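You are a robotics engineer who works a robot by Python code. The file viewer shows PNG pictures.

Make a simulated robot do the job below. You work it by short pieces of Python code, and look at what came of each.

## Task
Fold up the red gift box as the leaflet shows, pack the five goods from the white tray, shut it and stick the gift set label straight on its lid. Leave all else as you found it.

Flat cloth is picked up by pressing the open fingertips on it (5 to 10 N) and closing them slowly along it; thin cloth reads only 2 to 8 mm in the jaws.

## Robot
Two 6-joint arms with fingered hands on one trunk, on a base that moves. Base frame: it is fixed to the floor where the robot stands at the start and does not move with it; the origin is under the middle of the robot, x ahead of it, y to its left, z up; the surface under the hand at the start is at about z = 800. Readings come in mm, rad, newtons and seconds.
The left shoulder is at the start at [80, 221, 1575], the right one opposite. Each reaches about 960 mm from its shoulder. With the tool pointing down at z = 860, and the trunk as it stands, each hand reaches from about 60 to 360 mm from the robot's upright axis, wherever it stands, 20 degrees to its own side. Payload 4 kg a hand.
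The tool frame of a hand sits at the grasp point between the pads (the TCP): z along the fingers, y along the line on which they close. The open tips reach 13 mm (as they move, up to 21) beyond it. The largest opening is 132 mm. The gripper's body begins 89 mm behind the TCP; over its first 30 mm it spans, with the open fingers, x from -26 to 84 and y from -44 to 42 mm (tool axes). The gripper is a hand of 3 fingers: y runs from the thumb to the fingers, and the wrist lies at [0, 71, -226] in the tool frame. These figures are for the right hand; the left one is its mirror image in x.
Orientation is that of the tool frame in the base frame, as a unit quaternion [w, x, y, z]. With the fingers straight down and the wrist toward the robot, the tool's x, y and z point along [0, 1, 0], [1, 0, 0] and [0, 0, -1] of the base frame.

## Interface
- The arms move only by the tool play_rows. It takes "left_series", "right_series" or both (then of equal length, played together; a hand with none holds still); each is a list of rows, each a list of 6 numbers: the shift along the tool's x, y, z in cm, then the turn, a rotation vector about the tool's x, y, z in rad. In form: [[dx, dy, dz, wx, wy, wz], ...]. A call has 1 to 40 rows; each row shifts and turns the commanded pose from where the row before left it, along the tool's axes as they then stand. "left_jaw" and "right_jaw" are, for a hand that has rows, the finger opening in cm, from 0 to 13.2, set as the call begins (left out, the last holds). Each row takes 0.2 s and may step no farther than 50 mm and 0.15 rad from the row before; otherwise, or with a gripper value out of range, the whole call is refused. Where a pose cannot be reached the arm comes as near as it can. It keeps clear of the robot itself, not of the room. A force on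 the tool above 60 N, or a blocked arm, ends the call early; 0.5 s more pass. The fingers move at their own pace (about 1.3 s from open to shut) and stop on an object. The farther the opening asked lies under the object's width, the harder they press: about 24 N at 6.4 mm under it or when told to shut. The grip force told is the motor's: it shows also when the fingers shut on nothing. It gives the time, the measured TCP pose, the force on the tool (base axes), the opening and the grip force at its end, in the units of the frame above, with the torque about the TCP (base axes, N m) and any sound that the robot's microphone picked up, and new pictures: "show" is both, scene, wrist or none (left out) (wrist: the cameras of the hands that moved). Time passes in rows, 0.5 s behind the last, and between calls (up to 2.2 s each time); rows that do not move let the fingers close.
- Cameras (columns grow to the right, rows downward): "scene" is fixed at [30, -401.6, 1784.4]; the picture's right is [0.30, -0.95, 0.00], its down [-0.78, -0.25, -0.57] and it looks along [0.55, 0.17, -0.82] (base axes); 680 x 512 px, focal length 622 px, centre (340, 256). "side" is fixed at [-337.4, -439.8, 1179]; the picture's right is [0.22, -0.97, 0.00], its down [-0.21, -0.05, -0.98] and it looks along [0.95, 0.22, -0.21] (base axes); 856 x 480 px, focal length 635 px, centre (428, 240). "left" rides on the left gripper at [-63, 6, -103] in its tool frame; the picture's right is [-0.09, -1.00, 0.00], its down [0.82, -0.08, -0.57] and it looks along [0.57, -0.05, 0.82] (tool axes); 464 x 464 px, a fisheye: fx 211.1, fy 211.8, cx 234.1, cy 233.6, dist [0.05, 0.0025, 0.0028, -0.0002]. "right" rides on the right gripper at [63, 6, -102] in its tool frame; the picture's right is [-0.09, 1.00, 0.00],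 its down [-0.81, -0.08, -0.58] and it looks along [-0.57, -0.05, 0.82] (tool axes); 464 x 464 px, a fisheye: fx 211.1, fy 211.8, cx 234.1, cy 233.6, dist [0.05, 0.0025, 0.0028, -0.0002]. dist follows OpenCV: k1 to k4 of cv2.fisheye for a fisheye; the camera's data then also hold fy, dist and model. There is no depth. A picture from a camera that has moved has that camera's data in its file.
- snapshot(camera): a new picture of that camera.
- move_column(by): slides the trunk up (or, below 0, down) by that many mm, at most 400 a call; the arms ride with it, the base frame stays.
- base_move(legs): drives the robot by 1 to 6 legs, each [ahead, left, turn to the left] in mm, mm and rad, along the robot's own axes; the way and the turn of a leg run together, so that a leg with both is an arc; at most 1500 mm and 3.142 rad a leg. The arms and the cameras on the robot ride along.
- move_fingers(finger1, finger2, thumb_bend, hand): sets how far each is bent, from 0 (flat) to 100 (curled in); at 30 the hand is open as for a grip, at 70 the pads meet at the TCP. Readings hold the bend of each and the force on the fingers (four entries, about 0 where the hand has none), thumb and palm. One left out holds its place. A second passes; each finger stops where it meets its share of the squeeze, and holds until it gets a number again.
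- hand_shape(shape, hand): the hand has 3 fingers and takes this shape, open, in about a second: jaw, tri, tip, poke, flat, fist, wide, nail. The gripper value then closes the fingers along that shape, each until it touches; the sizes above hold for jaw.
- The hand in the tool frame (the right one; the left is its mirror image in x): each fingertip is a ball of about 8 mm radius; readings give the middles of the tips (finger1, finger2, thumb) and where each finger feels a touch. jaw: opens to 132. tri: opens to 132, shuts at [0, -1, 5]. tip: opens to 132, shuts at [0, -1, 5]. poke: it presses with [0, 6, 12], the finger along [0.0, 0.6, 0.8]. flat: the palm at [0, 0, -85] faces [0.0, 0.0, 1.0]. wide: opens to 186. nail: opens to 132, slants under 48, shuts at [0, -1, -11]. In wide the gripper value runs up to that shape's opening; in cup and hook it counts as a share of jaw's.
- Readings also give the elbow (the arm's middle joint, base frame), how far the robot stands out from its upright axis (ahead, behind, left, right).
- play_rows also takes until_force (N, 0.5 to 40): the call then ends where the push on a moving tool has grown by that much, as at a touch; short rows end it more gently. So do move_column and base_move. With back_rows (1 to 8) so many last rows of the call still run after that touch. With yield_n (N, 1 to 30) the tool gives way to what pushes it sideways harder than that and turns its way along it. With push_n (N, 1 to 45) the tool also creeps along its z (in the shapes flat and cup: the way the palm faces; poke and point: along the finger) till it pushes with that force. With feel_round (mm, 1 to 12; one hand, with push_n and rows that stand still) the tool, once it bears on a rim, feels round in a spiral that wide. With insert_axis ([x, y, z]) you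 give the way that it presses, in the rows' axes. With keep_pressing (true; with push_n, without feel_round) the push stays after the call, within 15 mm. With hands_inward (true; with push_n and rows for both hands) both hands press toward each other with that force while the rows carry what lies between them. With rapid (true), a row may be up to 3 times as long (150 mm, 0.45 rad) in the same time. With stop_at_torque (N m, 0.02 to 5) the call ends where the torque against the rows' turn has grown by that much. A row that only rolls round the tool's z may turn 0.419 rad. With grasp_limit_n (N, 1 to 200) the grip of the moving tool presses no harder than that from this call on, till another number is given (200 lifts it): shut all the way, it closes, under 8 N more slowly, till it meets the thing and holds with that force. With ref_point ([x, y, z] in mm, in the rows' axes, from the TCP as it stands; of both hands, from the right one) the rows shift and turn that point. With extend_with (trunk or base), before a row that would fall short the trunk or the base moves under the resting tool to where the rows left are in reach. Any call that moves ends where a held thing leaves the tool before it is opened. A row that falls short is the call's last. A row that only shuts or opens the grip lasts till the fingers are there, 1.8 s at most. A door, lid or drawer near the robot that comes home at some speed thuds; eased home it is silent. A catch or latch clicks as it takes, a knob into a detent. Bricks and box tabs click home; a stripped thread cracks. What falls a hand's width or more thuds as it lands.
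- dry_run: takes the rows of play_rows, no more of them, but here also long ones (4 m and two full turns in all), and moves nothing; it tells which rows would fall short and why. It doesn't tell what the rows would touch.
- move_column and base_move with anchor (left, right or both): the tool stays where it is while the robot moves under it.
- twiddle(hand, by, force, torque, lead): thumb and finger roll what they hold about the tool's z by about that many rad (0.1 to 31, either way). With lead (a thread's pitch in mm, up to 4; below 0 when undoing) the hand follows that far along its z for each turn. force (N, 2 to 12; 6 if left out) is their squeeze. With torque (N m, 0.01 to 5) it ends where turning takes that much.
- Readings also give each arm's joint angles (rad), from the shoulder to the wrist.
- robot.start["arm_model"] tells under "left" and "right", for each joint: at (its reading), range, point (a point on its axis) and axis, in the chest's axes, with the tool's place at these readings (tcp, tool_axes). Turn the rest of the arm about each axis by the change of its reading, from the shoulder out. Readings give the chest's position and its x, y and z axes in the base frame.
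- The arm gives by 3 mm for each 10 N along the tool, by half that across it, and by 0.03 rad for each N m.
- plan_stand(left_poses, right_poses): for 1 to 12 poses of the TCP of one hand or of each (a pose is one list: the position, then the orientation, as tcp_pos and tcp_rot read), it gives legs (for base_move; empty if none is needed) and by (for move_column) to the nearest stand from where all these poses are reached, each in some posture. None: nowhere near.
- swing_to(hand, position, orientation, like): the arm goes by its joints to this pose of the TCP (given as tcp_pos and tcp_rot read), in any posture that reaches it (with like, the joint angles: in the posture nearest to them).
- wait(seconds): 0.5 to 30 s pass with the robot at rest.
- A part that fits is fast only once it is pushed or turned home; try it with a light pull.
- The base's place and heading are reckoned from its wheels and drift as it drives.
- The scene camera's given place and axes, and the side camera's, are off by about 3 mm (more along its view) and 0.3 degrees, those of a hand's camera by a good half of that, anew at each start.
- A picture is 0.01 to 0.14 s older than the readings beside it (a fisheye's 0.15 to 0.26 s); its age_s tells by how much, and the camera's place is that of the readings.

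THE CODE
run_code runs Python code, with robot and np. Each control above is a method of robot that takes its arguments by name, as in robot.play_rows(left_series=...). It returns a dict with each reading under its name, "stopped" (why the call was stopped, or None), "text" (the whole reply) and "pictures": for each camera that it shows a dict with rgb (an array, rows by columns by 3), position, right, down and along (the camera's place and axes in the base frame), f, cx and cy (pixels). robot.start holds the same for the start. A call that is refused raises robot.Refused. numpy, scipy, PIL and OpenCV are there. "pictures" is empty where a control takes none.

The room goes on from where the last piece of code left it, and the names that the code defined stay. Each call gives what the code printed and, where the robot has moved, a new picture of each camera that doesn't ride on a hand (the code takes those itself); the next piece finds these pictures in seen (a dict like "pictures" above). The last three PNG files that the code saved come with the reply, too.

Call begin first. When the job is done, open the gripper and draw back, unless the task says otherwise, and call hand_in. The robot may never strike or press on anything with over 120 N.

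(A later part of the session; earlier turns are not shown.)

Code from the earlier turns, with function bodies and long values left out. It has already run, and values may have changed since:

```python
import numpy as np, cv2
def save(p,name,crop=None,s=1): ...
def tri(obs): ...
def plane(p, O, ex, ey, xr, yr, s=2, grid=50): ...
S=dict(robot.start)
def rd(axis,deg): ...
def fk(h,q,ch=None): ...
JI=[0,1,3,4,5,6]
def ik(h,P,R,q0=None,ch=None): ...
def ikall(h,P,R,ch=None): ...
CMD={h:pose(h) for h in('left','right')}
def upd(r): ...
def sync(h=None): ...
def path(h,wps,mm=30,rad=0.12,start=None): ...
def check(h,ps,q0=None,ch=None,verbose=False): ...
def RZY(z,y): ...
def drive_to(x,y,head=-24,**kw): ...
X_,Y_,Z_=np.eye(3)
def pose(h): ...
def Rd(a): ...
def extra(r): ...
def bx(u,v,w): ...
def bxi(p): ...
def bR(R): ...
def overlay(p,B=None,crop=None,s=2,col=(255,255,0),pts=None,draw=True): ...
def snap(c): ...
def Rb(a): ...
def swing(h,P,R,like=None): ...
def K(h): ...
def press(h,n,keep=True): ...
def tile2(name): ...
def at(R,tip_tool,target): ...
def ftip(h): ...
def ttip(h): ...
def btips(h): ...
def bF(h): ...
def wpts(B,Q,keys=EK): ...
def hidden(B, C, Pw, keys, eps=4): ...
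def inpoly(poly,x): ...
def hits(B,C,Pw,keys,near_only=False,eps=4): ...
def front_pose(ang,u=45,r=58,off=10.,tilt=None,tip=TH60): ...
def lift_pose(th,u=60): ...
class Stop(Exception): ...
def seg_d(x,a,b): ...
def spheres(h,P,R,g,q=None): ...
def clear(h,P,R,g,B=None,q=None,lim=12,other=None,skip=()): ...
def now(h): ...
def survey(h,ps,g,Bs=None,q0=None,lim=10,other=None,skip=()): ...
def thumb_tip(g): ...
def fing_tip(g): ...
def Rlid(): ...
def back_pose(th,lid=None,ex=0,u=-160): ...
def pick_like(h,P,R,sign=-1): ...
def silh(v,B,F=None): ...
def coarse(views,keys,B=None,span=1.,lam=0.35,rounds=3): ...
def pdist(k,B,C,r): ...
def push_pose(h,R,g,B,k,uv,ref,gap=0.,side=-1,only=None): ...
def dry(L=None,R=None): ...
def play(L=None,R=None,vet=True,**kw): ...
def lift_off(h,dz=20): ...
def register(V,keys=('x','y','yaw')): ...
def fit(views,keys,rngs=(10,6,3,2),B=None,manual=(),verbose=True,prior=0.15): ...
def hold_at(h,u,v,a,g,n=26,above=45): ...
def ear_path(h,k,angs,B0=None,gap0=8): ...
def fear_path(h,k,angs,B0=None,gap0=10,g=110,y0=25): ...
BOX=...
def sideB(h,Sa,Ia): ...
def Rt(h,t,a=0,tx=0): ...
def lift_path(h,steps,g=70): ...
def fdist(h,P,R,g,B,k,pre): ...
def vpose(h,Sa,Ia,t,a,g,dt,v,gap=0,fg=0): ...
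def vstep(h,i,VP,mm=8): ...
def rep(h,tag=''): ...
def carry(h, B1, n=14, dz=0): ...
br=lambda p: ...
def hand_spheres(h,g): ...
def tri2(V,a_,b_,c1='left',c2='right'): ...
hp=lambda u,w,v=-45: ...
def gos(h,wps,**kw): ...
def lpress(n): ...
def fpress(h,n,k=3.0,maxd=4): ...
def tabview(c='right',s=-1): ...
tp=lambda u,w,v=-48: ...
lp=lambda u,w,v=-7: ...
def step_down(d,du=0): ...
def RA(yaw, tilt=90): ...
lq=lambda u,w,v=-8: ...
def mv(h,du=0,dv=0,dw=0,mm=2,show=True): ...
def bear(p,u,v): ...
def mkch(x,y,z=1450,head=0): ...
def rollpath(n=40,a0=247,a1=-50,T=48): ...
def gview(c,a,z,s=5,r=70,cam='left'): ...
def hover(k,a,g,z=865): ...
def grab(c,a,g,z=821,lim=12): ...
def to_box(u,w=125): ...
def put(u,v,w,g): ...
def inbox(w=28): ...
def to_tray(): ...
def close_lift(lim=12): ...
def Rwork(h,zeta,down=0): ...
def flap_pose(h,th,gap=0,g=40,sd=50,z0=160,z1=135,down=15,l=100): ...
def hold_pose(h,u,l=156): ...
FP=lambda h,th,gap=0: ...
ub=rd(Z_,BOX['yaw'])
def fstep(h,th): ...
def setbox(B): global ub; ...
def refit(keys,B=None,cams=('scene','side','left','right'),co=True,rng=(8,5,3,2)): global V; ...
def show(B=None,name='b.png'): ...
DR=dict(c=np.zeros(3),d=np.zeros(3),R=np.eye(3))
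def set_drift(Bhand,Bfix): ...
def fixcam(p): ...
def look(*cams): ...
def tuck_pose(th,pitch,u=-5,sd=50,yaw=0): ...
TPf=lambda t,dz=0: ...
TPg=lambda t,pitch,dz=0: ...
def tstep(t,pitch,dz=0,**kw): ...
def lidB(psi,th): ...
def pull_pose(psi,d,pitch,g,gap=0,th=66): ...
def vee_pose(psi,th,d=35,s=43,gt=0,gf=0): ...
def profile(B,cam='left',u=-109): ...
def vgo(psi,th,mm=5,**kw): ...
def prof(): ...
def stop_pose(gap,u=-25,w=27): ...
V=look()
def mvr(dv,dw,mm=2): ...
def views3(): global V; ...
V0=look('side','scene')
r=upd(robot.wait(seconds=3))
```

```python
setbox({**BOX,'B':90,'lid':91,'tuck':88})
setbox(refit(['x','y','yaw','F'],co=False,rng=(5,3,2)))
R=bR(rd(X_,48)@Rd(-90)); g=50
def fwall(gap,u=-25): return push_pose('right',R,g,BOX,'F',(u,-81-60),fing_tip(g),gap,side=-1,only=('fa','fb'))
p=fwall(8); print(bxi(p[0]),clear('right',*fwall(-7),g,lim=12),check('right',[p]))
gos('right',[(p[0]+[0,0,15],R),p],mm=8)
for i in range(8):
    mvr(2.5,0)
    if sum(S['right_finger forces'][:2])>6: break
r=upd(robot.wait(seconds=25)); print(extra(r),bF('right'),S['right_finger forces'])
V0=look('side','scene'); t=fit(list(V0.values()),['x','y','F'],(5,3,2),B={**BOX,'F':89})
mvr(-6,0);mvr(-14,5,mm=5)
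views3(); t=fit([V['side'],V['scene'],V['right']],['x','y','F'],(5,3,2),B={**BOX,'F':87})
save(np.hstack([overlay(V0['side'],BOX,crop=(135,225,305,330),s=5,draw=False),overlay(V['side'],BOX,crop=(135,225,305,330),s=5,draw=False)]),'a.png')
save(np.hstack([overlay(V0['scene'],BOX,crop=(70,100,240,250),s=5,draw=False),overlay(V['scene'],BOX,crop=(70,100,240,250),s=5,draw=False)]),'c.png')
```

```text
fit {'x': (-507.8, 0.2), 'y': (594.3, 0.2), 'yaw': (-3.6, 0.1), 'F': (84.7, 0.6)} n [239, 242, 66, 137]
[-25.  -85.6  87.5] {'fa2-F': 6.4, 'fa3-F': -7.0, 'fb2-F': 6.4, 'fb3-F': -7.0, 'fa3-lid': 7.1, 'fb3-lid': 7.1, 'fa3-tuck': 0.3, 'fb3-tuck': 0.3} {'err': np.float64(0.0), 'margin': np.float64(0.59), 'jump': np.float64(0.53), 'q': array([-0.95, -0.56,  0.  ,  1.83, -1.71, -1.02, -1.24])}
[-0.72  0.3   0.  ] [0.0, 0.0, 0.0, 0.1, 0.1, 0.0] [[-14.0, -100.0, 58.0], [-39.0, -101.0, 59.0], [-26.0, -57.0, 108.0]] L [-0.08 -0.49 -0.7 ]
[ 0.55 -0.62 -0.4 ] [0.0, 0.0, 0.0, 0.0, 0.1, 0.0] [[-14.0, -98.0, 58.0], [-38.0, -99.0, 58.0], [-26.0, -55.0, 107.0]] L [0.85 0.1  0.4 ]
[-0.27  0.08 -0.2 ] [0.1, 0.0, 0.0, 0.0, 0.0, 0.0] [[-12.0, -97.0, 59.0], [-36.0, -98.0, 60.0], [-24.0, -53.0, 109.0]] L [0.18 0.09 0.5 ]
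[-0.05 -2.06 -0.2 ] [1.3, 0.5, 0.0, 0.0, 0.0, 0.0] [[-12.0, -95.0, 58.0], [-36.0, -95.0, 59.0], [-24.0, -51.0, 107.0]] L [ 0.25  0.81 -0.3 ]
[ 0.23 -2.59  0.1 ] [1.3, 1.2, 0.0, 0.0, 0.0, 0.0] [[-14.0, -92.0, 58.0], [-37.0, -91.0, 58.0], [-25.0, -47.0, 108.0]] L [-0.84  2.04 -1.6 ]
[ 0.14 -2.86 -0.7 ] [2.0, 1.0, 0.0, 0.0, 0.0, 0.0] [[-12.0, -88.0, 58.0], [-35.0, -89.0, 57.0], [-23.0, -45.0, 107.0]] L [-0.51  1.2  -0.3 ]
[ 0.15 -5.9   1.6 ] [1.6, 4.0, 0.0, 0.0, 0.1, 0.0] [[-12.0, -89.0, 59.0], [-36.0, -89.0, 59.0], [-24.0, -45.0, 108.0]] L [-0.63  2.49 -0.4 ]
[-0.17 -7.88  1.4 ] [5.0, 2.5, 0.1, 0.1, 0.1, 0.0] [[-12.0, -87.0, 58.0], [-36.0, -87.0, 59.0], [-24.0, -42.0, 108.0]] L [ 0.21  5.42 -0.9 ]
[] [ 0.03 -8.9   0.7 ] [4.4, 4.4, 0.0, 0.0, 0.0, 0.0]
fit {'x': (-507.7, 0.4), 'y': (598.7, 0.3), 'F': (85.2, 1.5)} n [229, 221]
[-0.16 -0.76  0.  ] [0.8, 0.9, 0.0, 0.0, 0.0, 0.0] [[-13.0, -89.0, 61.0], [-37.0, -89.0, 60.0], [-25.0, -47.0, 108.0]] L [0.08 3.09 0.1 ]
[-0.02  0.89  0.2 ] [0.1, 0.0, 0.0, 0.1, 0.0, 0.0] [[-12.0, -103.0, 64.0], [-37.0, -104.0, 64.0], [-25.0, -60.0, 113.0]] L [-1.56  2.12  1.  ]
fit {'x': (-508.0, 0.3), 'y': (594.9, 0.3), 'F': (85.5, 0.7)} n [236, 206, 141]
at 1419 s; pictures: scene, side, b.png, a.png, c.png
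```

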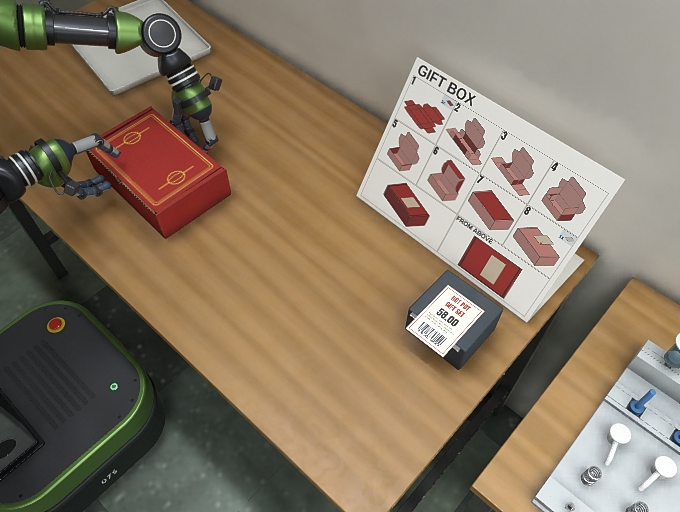

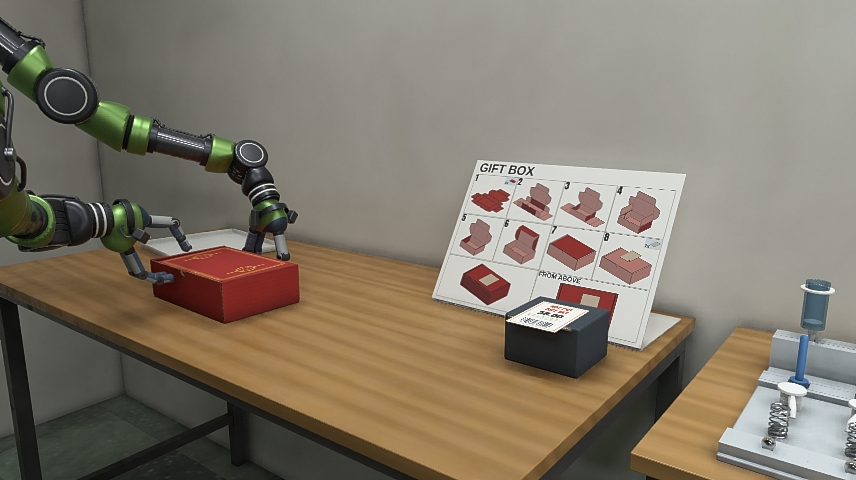

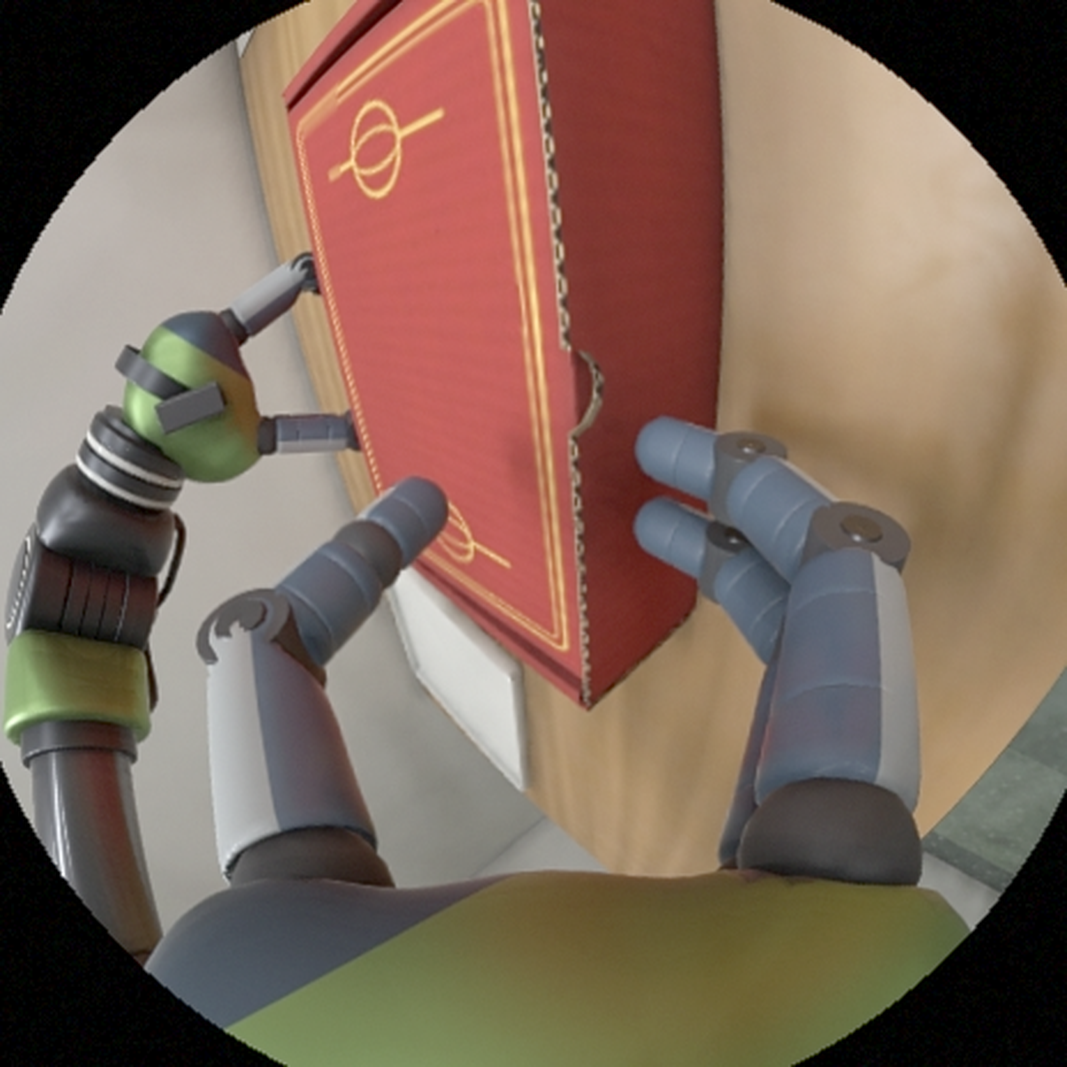

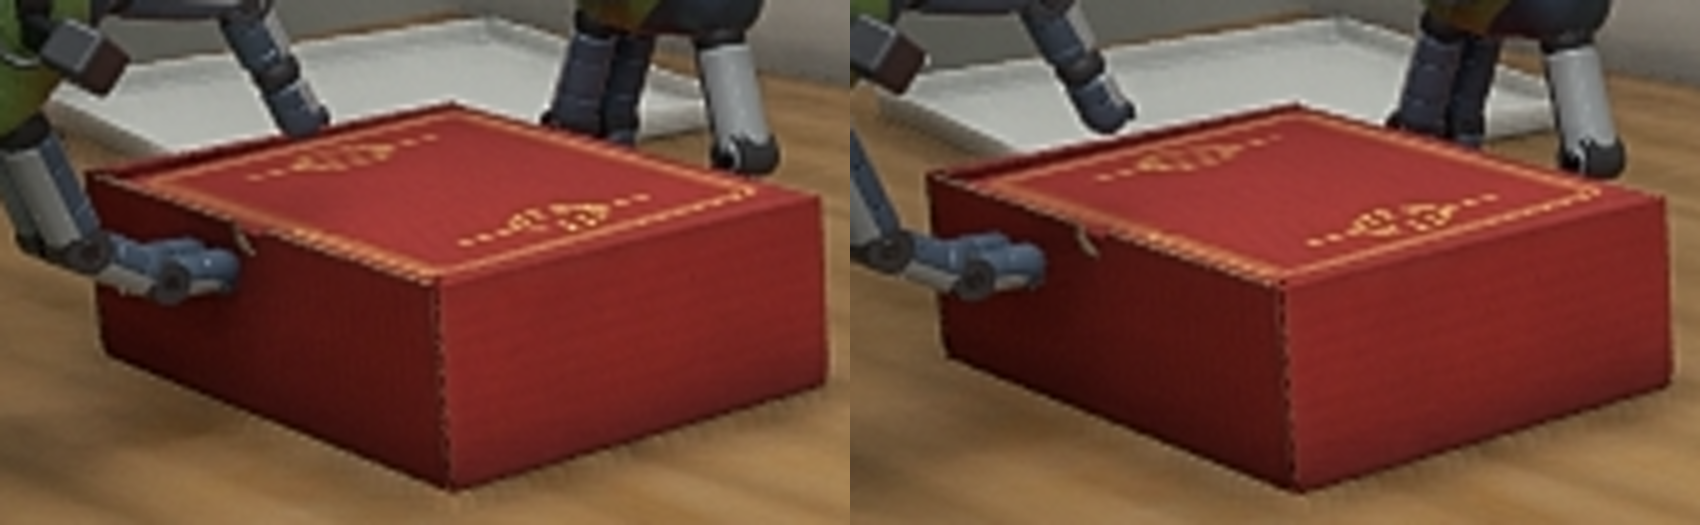

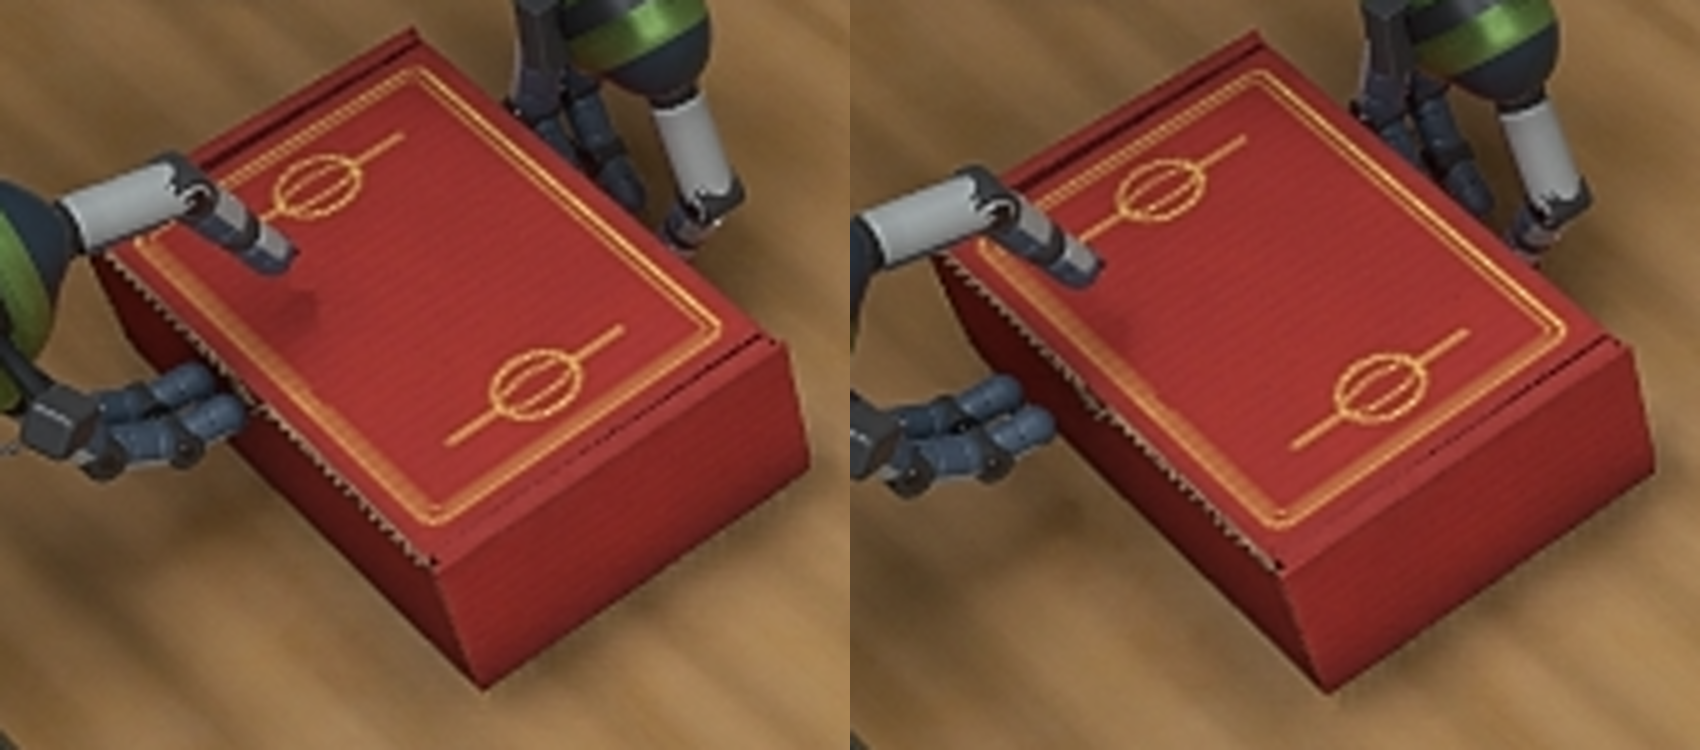

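```python
sync()
P,R=CMD['left']; gos('left',[(P+ub@np.array([0,14,3.]),R)],mm=5); gos('left',[(P+ub@np.array([0,18,130.]),R)],mm=20)
P,R=CMD['right']; gos('right',[(P+ub@np.array([0,-5,60.]),R),(bx(30,-60,190),bR(rd(X_,15)@Rd(-90)))],mm=20)
gos('left',[(bx(-150,60,190),Rb(195))])
setbox({**BOX,'F':89}); V=look()
a=fit([V['left'],V['right']],['x','y','yaw'],(6,3,2)); b=fit([V['scene'],V['side']],['x','y','yaw'],(6,3,2))
show(a); print(np.round(S['right_joint angles'],2),np.round(S['left_joint angles'],2))
save(V['scene'],'a.png',crop=(390,220,540,380),s=7); save(V['side'],'c.png',crop=(480,260,640,390),s=7)
```

```text
fit {'x': (-509.3, 0.2), 'y': (596.5, 0.2), 'yaw': (-3.2, 0.2)} n [210, 135]
fit {'x': (-507.7, 0.3), 'y': (596.0, 0.2), 'yaw': (-2.4, 0.1)} n [285, 278]
[-0.31 -0.46  0.    2.38 -0.36 -1.03 -2.73] [-0.32  0.26  0.    1.74  0.59 -1.59  2.24]
at 1427 s; pictures: scene, side, b.png, a.png, c.png
```

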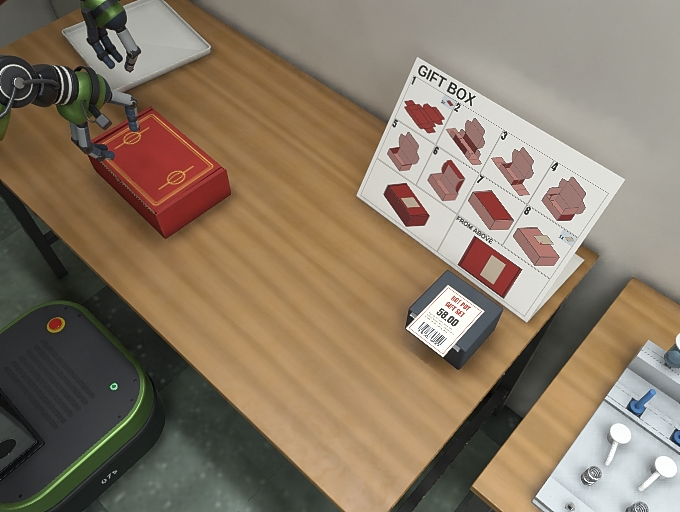

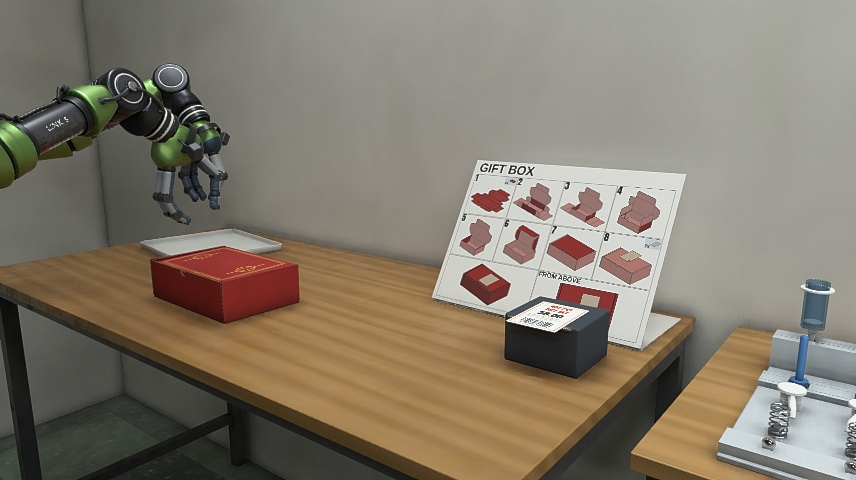

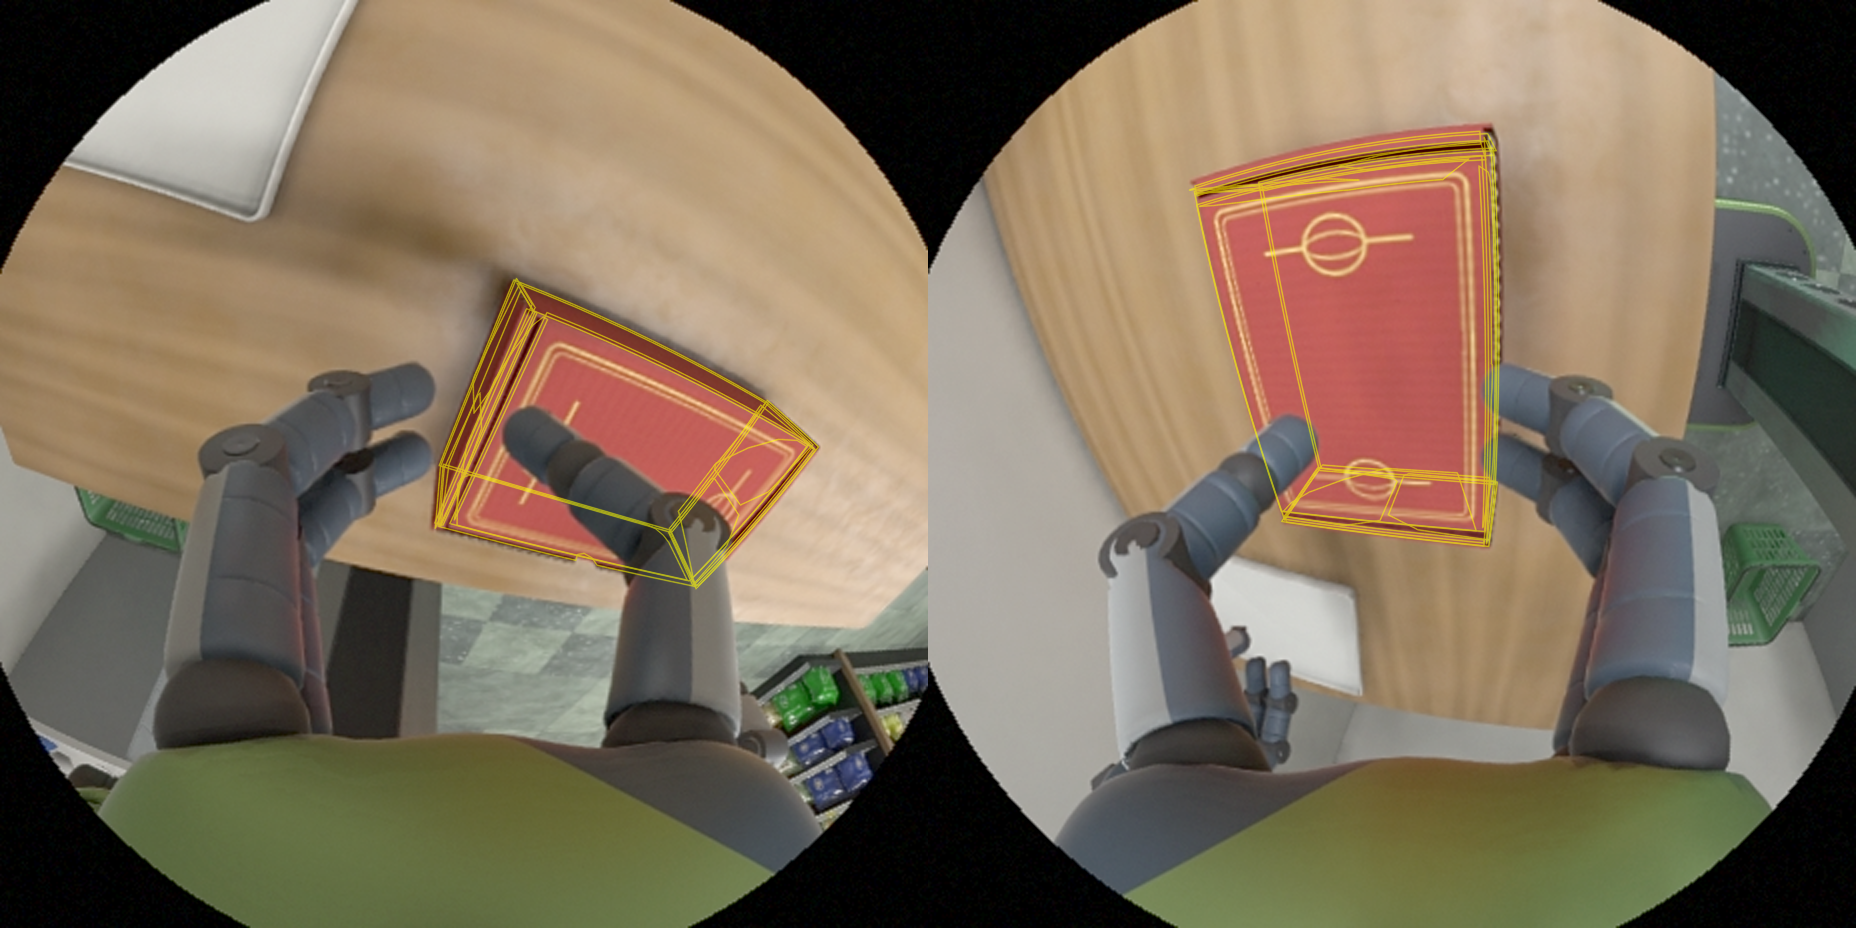

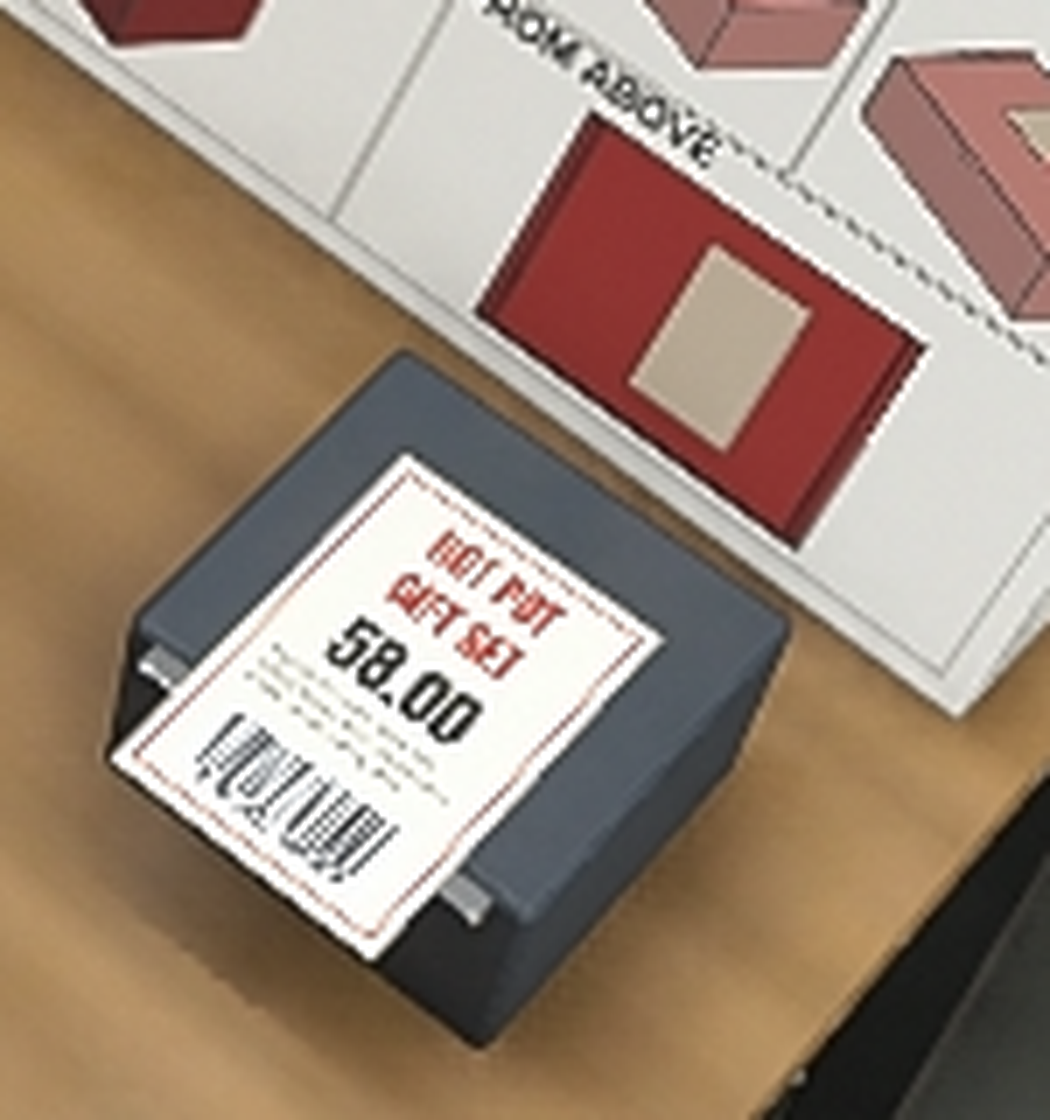

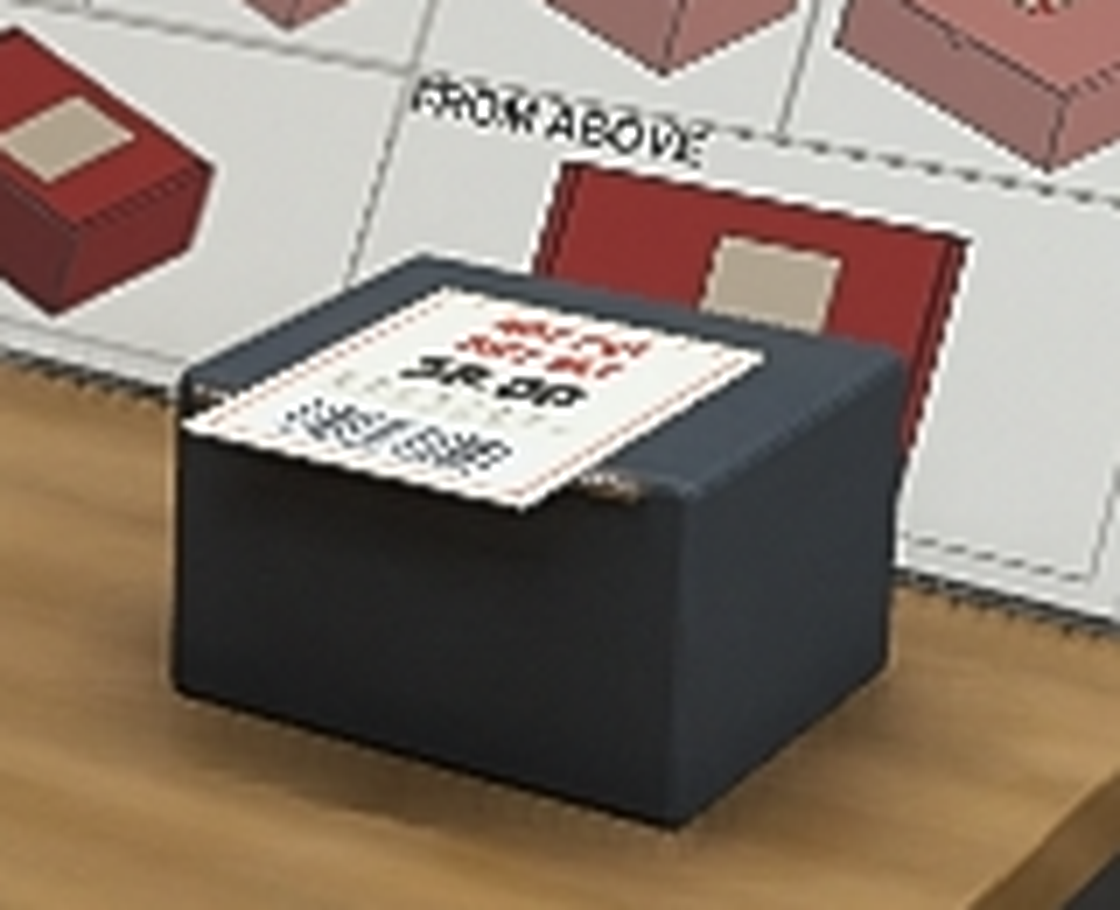

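```python
BOXFIX=dict(b)
sc=lambda u,v:(390+(u+.5)/7-.5,220+(v+.5)/7-.5); si=lambda u,v:(480+(u+.5)/7-.5,260+(v+.5)/7-.5)
LBc=[]
for a_,b_ in (((407,453),(447,286)),((665,638),(765,352)),((375,962),(522,512)),((108,760),(182,427))):
    X,e=tri([(V['scene'],*sc(*a_)),(V['side'],*si(*b_))]); LBc.append(X); print('label',X.round(1),e)
LBc=np.array(LBc); e=np.roll(LBc,-1,0)-LBc; print(np.linalg.norm(e,axis=1),np.degrees(np.arctan2(e[:,1],e[:,0])))
for a_,b_ in (((400,350),(420,252)),((793,620),(905,352)),((522,925),(685,497)),((128,615),(180,378))):
    X,e=tri([(V['scene'],*sc(*a_)),(V['side'],*si(*b_))]); print('disp',X.round(1),e)
H=cv2.getPerspectiveTransform(np.float32([(595,110),(928,347),(797,548),(475,312)]),np.float32([(-126.5,82.5),(126.5,82.5),(126.5,-82.5),(-126.5,-82.5)]))
print(cv2.perspectiveTransform(np.float32([[(715,242),(812,312),(724,455),(627,383)]]),H))
print(plane.__name__); save(plane(V['scene'],bx(0,0,77),ub[:,0],ub[:,1],(-140,140),(-100,100),s=4,grid=20),'a.png')
```

```text
label [106.1 751.9 877.6] [array([-0.3, -0. ]), array([0.3, 0. ])]
label [182.4 751.2 877.9] [array([-0.7, -0.2]), array([0.8, 0. ])]
label [182.3 637.7 875.4] [array([-0.6, -0.1]), array([0.8, 0. ])]
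label [105.6 636.8 876.5] [array([-0.,  0.]), array([0., 0.])]
[ 76.35 113.54  76.65 115.11] [  -0.55  -90.08 -179.36   89.77]
disp [ 86.2 776.5 875.8] [array([-0.1, -0. ]), array([0.1, 0. ])]
disp [202.1 778.3 874.8] [array([-0.4, -0.1]), array([0.4, 0. ])]
disp [201.5 669.  873.7] [array([-0.5, -0.1]), array([0.5, 0. ])]
disp [ 83.6 672.7 872.8] [array([0.1, 0. ]), array([-0.2,  0. ])]
[[[-18.65  56.55]
  [ 55.41  56.2 ]
  [ 56.88 -59.94]
  [-19.12 -59.26]]]
plane
at 1427 s; pictures: a.png
```

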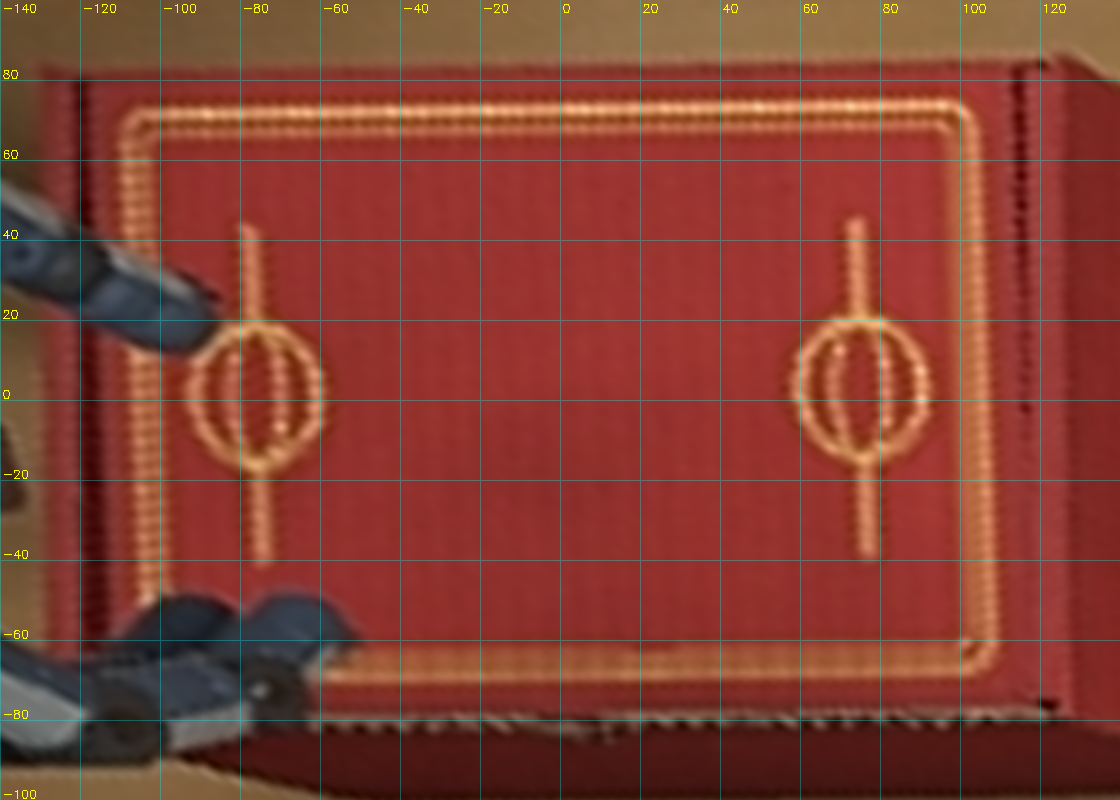

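```python
def Rlab(pitch,yaw=0): return rd(Z_,yaw)@rd(X_,-pitch)@RZY([0,1,0],[0,0,1])
print(Rlab(20).round(2))
for base in ((-77,-110,1460),(-77,-60,1460),(-120,-60,1460),(-77,-60,1400)):
    ch=mkch(*base); print(base)
    for P,p in (([144,647,877],0),([144,590,877],0),([144,600,960],20)):
        print('  ',[(q[JI].round(1).tolist(),round(float(m),2)) for q,e,m in ikall('right',np.array(P,float),Rlab(p),ch) if q[5]<0])
for base in ((-560,60,1460),(-600,40,1460),(-600,60,1520),(-560,20,1460)):
    ch=mkch(*base); print(base)
    for p in (24,):
        print('  R',[(q[JI].round(1).tolist(),round(float(m),2)) for q,e,m in ikall('right',bx(19,-40,120),Rlab(p,-3),ch) if q[5]<0])
    for a in (180,215):
        print('  L',[(q[JI].round(1).tolist(),round(float(m),2)) for q,e,m in ikall('left',bx(19,48,92),Rb(a),ch) if q[5]<0])
```

```text
[[-1.    0.    0.  ]
 [ 0.    0.34  0.94]
 [ 0.    0.94 -0.34]]
(-77, -110, 1460)
   [([-0.0, 0.3, 0.8, 0.0, -0.3, -0.0], 0.6)]
   [([-0.0, 0.1, 1.1, 0.0, -0.4, -0.0], 0.87)]
   [([-0.0, 0.2, 1.5, 0.0, -1.2, -0.0], 0.83)]
(-77, -60, 1460)
   [([-0.0, 0.2, 1.1, 0.0, -0.4, -0.0], 0.84)]
   [([-0.0, -0.0, 1.3, 0.0, -0.4, -0.0], 1.05)]
   [([-0.0, 0.0, 1.7, 0.0, -1.2, -0.0], 0.8)]
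(-120, -60, 1460)
   [([0.1, 0.2, 1.1, 0.2, -0.4, -0.3], 0.83)]
   [([0.1, -0.0, 1.3, 0.2, -0.4, -0.3], 1.04)]
   [([0.1, 0.0, 1.7, 0.1, -1.2, -0.1], 0.8)]
(-77, -60, 1400)
   [([-0.0, 0.1, 1.3, 0.0, -0.6, -0.0], 1.11)]
   [([-0.0, -0.1, 1.5, 0.0, -0.6, -0.0], 1.05)]
   [([-0.0, 0.1, 1.8, 0.0, -1.4, -0.0], 0.63)]
(-560, 60, 1460)
  R [([-0.6, -0.2, 1.9, -0.3, -1.3, 0.7], 0.67)]
  L [([-0.4, 0.5, 1.1, 0.7, -1.4, 1.9], 0.65)]
  L [([-0.5, 0.4, 1.3, 0.4, -1.1, 2.5], 0.51)]
(-600, 40, 1460)
  R [([-0.4, -0.2, 1.9, -0.2, -1.2, 0.5], 0.67)]
  L [([-0.5, 0.6, 0.9, 0.7, -1.3, 1.8], 0.62)]
  L [([-0.5, 0.5, 1.1, 0.4, -1.0, 2.5], 0.49)]
(-600, 60, 1520)
  R [([-0.5, -0.3, 1.7, -0.2, -1.1, 0.6], 0.82)]
  L [([-0.5, 0.6, 0.7, 0.7, -1.1, 1.7], 0.45)]
  L [([-0.5, 0.5, 0.9, 0.4, -0.8, 2.5], 0.55)]
(-560, 20, 1460)
  R [([-0.5, -0.2, 1.8, -0.2, -1.3, 0.6], 0.73)]
  L [([-0.4, 0.6, 0.8, 0.7, -1.3, 1.8], 0.61)]
  L [([-0.4, 0.5, 1.1, 0.4, -1.0, 2.4], 0.57)]
at 1427 s; pictures: none, as the robot has not moved
```

```python
drive_to(-654,-110)
q0=np.array(S['right_joint angles']); q1=np.array([0,0.0,0,1.85,0,-1.3,0.])
for f in np.linspace(0,1,9):
    q=q0+f*(q1-q0); P,R,_=fk('right',q); print(P.round(0),R[:,2].round(1),clear('right',P,R,50,None,q,60,now('left')))
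print(pose('left')[0])
```

```text
None [] [158.2, 642.5, -0.425] [-651.3  -116.81    0.  ]
[-482.  281.  992.] [ 0.   0.3 -1. ] {}
[-512.  299.  980.] [-0.2  0.3 -0.9] {}
[-537.  326.  978.] [-0.4  0.3 -0.9] {}
[-550.  360.  984.] [-0.5  0.4 -0.7] {'fb2-other': 56.4, 'fb3-other': 51.0}
[-551.  400.  994.] [-0.6  0.6 -0.6] {'fa1-other': 48.6, 'fa2-other': 27.2, 'fa3-other': 25.3, 'fb1-other': 35.8, 'fb2-other': 9.7, 'fb3-other': 6.1}
[-536.  440. 1004.] [-0.5  0.7 -0.5] {'fa1-other': 23.9, 'fa2-other': 0.7, 'fa3-other': 1.7, 'fb1-other': 31.0, 'fb2-other': 13.7, 'fb3-other': 14.7}
[-509.  478. 1010.] [-0.4  0.8 -0.4] {'fa1-other': 47.4, 'fa2-other': 44.2, 'fa3-other': 45.5}
[-471.  509. 1011.] [-0.2  0.9 -0.3] {'cam-other': 57.2}
[-427.  530. 1005.] [ 0.   0.9 -0.3] {}
[-653.77  417.59  985.9 ]
at 1429 s; pictures: scene, side
```

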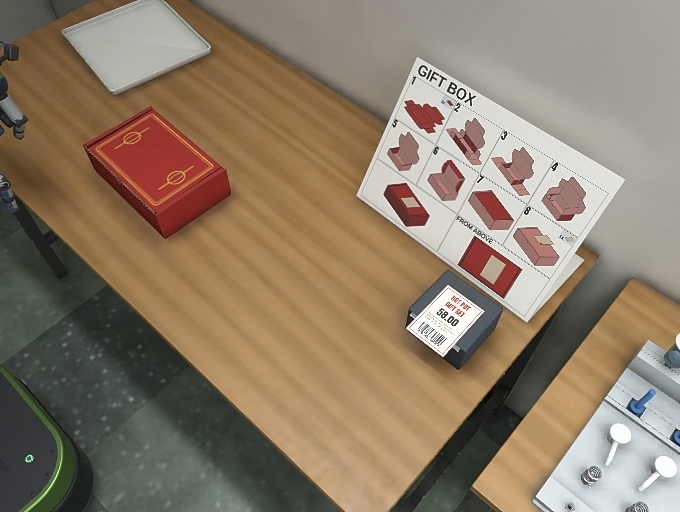

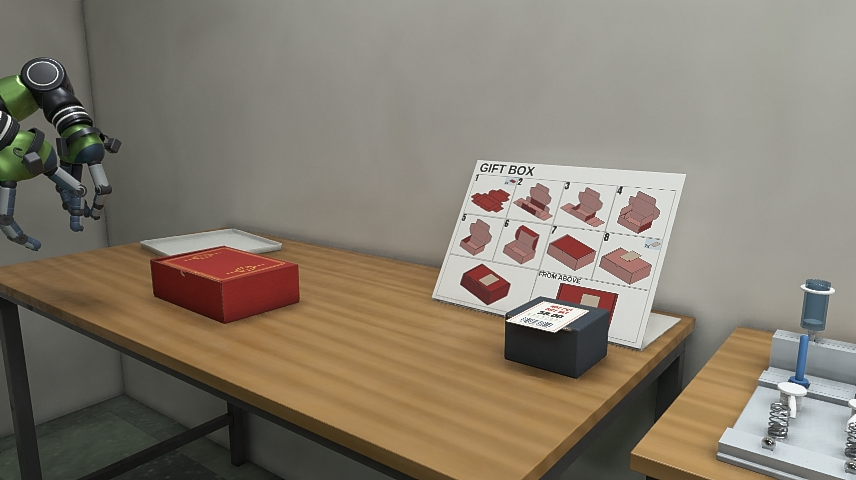

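```python
rep('left'); rep('right')
print(BOX, DR, LBc)
```

```text
 gap 20.2 F [-0.08 -0.27  0.  ] Fo [0.39 0.54 0.1 ] [0.0, 0.0, 0.0, 0.0, 0.1, 0.0] [[-155.0, -180.0, 181.0], [-148.0, -202.0, 180.0], [-116.0, -181.0, 182.0]] []
 gap 48.8 F [0.39 0.54 0.1 ] Fo [-0.08 -0.27  0.  ] [0.1, 0.0, 0.0, 0.0, 0.1, 0.1] [[59.0, -335.0, 178.0], [34.0, -336.0, 178.0], [47.0, -273.0, 195.0]] []
{'x': -507.7525173538345, 'y': 594.3015679417089, 'yaw': -3.611493752577029, 'F': 89.0, 'B': 90.0, 'FR': 92.0, 'FL': 92.0, 'BR': 96.0, 'BL': 86.0, 'lid': 91.0, 'tuck': 88.0, 'LR': 95.0, 'LL': 91.0, 'SR': 90.0, 'TR': 0.0, 'IR': 178.0, 'SL': 90.0, 'TL': 0.0, 'IL': 178.0, 'rx': 0.0, 'z': 801.5} {'c': array([-515.75,  577.82,    0.  ]), 'd': array([-6.75,  3.78,  0.  ]), 'R': array([[ 1.  , -0.01,  0.  ],
       [ 0.01,  1.  ,  0.  ],
       [ 0.  ,  0.  ,  1.  ]])} [[106.07 751.94 877.65]
 [182.42 751.21 877.93]
 [182.26 637.7  875.43]
 [105.62 636.83 876.52]]
at 1429 s; pictures: none, as the robot has not moved
```

```python
v=look()
save(v['scene'],'a.png',s=1.5); save(v['side'],'b.png',s=1.3)
print(pose('left'),pose('right'))
print({k:S[k] for k in S if 'joint' in k or 'elbow' in k or 'robot' in k or 'chest' in k})
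```

```text
(array([-653.77,  417.59,  985.9 ]), array([[ 0.2 , -0.98,  0.  ],
       [-0.98, -0.2 , -0.01],
       [ 0.01, -0.  , -1.  ]])) (array([-480.66,  285.7 ,  990.5 ]), array([[ 1.  , -0.06,  0.02],
       [-0.06, -0.96,  0.26],
       [ 0.01, -0.26, -0.97]]))
{'left_joint angles': [-0.319, 0.258, 0.0, 1.738, 0.592, -1.593, 2.241], 'left_elbow': [422.9, 722.1, 1107.1], 'right_joint angles': [-0.314, -0.457, 0.0, 2.382, -0.363, -1.028, -2.733], 'right_elbow': [11.1, 424.2, 1111.1], 'robot x, y, heading': [158.2, 642.5, -0.425], 'chest position': [163.0, 639.7, 1461.1], 'chest axes': [[0.9108, -0.4128, -0.0044], [0.4128, 0.9108, 0.0004], [0.0039, -0.0022, 1.0]], "right joints allow a turn about the tool's z of": [1.396, -0.175], "left joints allow a turn about the tool's z of": [0.698, -0.698]}
at 1429 s; pictures: a.png, b.png
```

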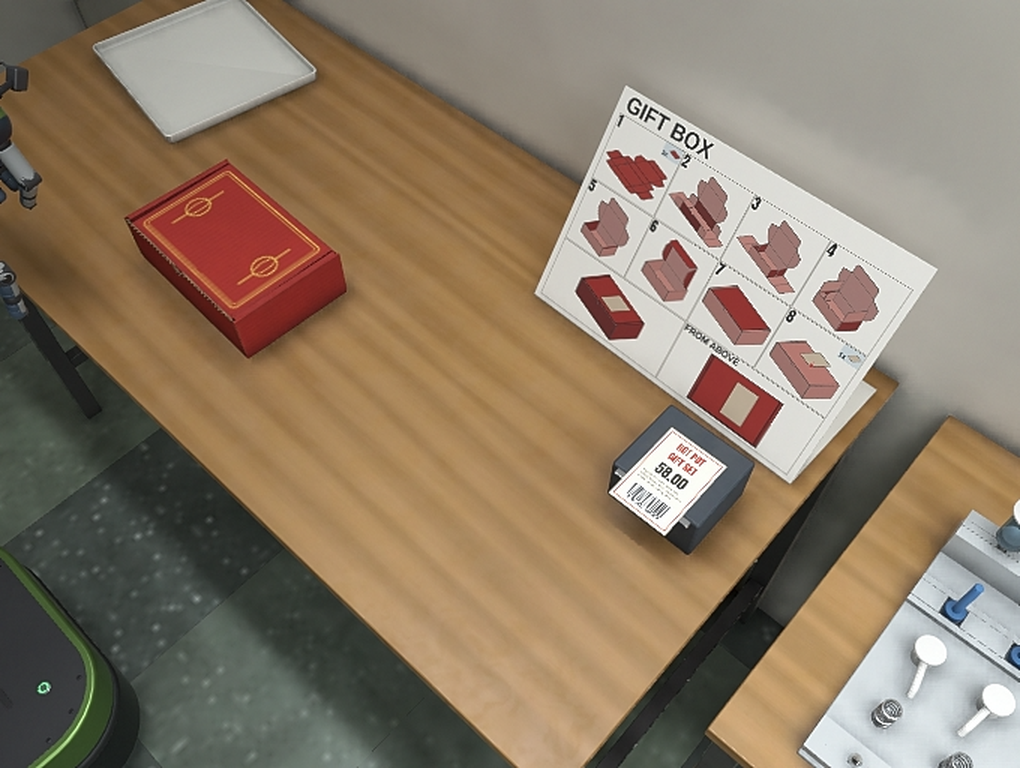

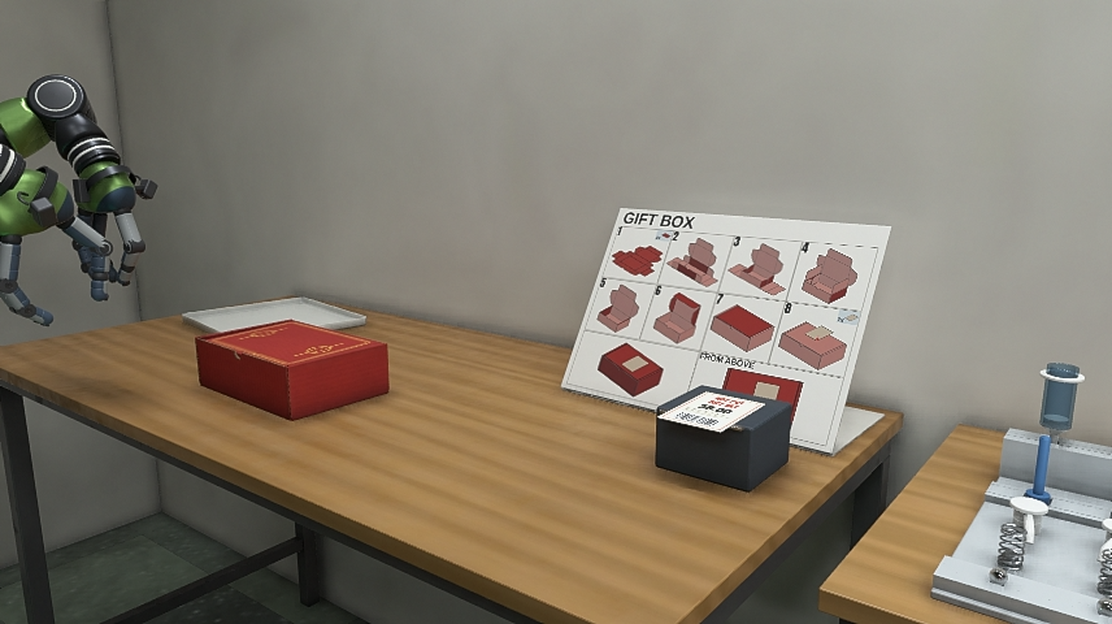

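```python
sync()
q1=np.array([0,0,0,1.85,0,-1.3,0])
P1,R1,_=fk('right',q1); print(P1,R1.round(2))
Lt=(np.array([-850,420,1010.]),Rd(170))
ps=path('left',[Lt]); print(check('left',ps)); print({k:v for k,v in dry(L=ps).items() if k not in('text','pictures')}.keys()); print(dry(L=ps)['text'][:400])
qL,e,mg=ik('left',*Lt,S['left_joint angles']); print(qL.round(2),e,mg)
oth=spheres('left',Lt[0],Lt[1],20,qL)
q0=np.array(S['right_joint angles'])
for t in np.linspace(0,1,9):
    q=q0+(q1-q0)*t; P,R,_=fk('right',q); print(round(t,2),P.round(0),clear('right',P,R,50,q=q,lim=80,other=oth))
```

```text
[-427.17  530.35 1005.01] [[-1.    0.    0.01]
 [ 0.01  0.32  0.95]
 [-0.    0.95 -0.32]]
{'err': np.float64(19.8), 'margin': np.float64(0.0), 'jump': np.float64(0.09), 'q': array([ 0.1 ,  0.26,  0.  ,  1.78,  0.78, -2.01,  1.69])}
dict_keys(['stopped', 'left hand would fall short', 'left fingertips at the last pose, as now bent (base frame)'])
left hand would fall short: row 6, 7 (row 6: joint 5 at its end (1 is at the shoulder); short by 8.0 mm and 0.017 rad; the last pose is in reach with the trunk moved by 50.0 mm; with extend_with the robot looks for a place from which the rows are in reach)
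left fingertips at the last pose, as now bent (base frame): [[746.0, 615.0, 1007.0], [726.0, 629.0, 1007.0], [715.0, 591.0, 1008.0]]
[ 0.1   0.26  0.    1.78  0.78 -2.01  1.69] 19.846930123007077 4.440892098500626e-16
0.0 [-482.  281.  992.] {}
0.12 [-512.  299.  980.] {}
0.25 [-537.  326.  978.] {}
0.38 [-550.  360.  984.] {}
0.5 [-551.  400.  994.] {}
0.62 [-536.  440. 1004.] {}
0.75 [-509.  478. 1010.] {}
0.88 [-471.  509. 1011.] {}
1.0 [-427.  530. 1005.] {}
at 1429 s; pictures: scene, side
```

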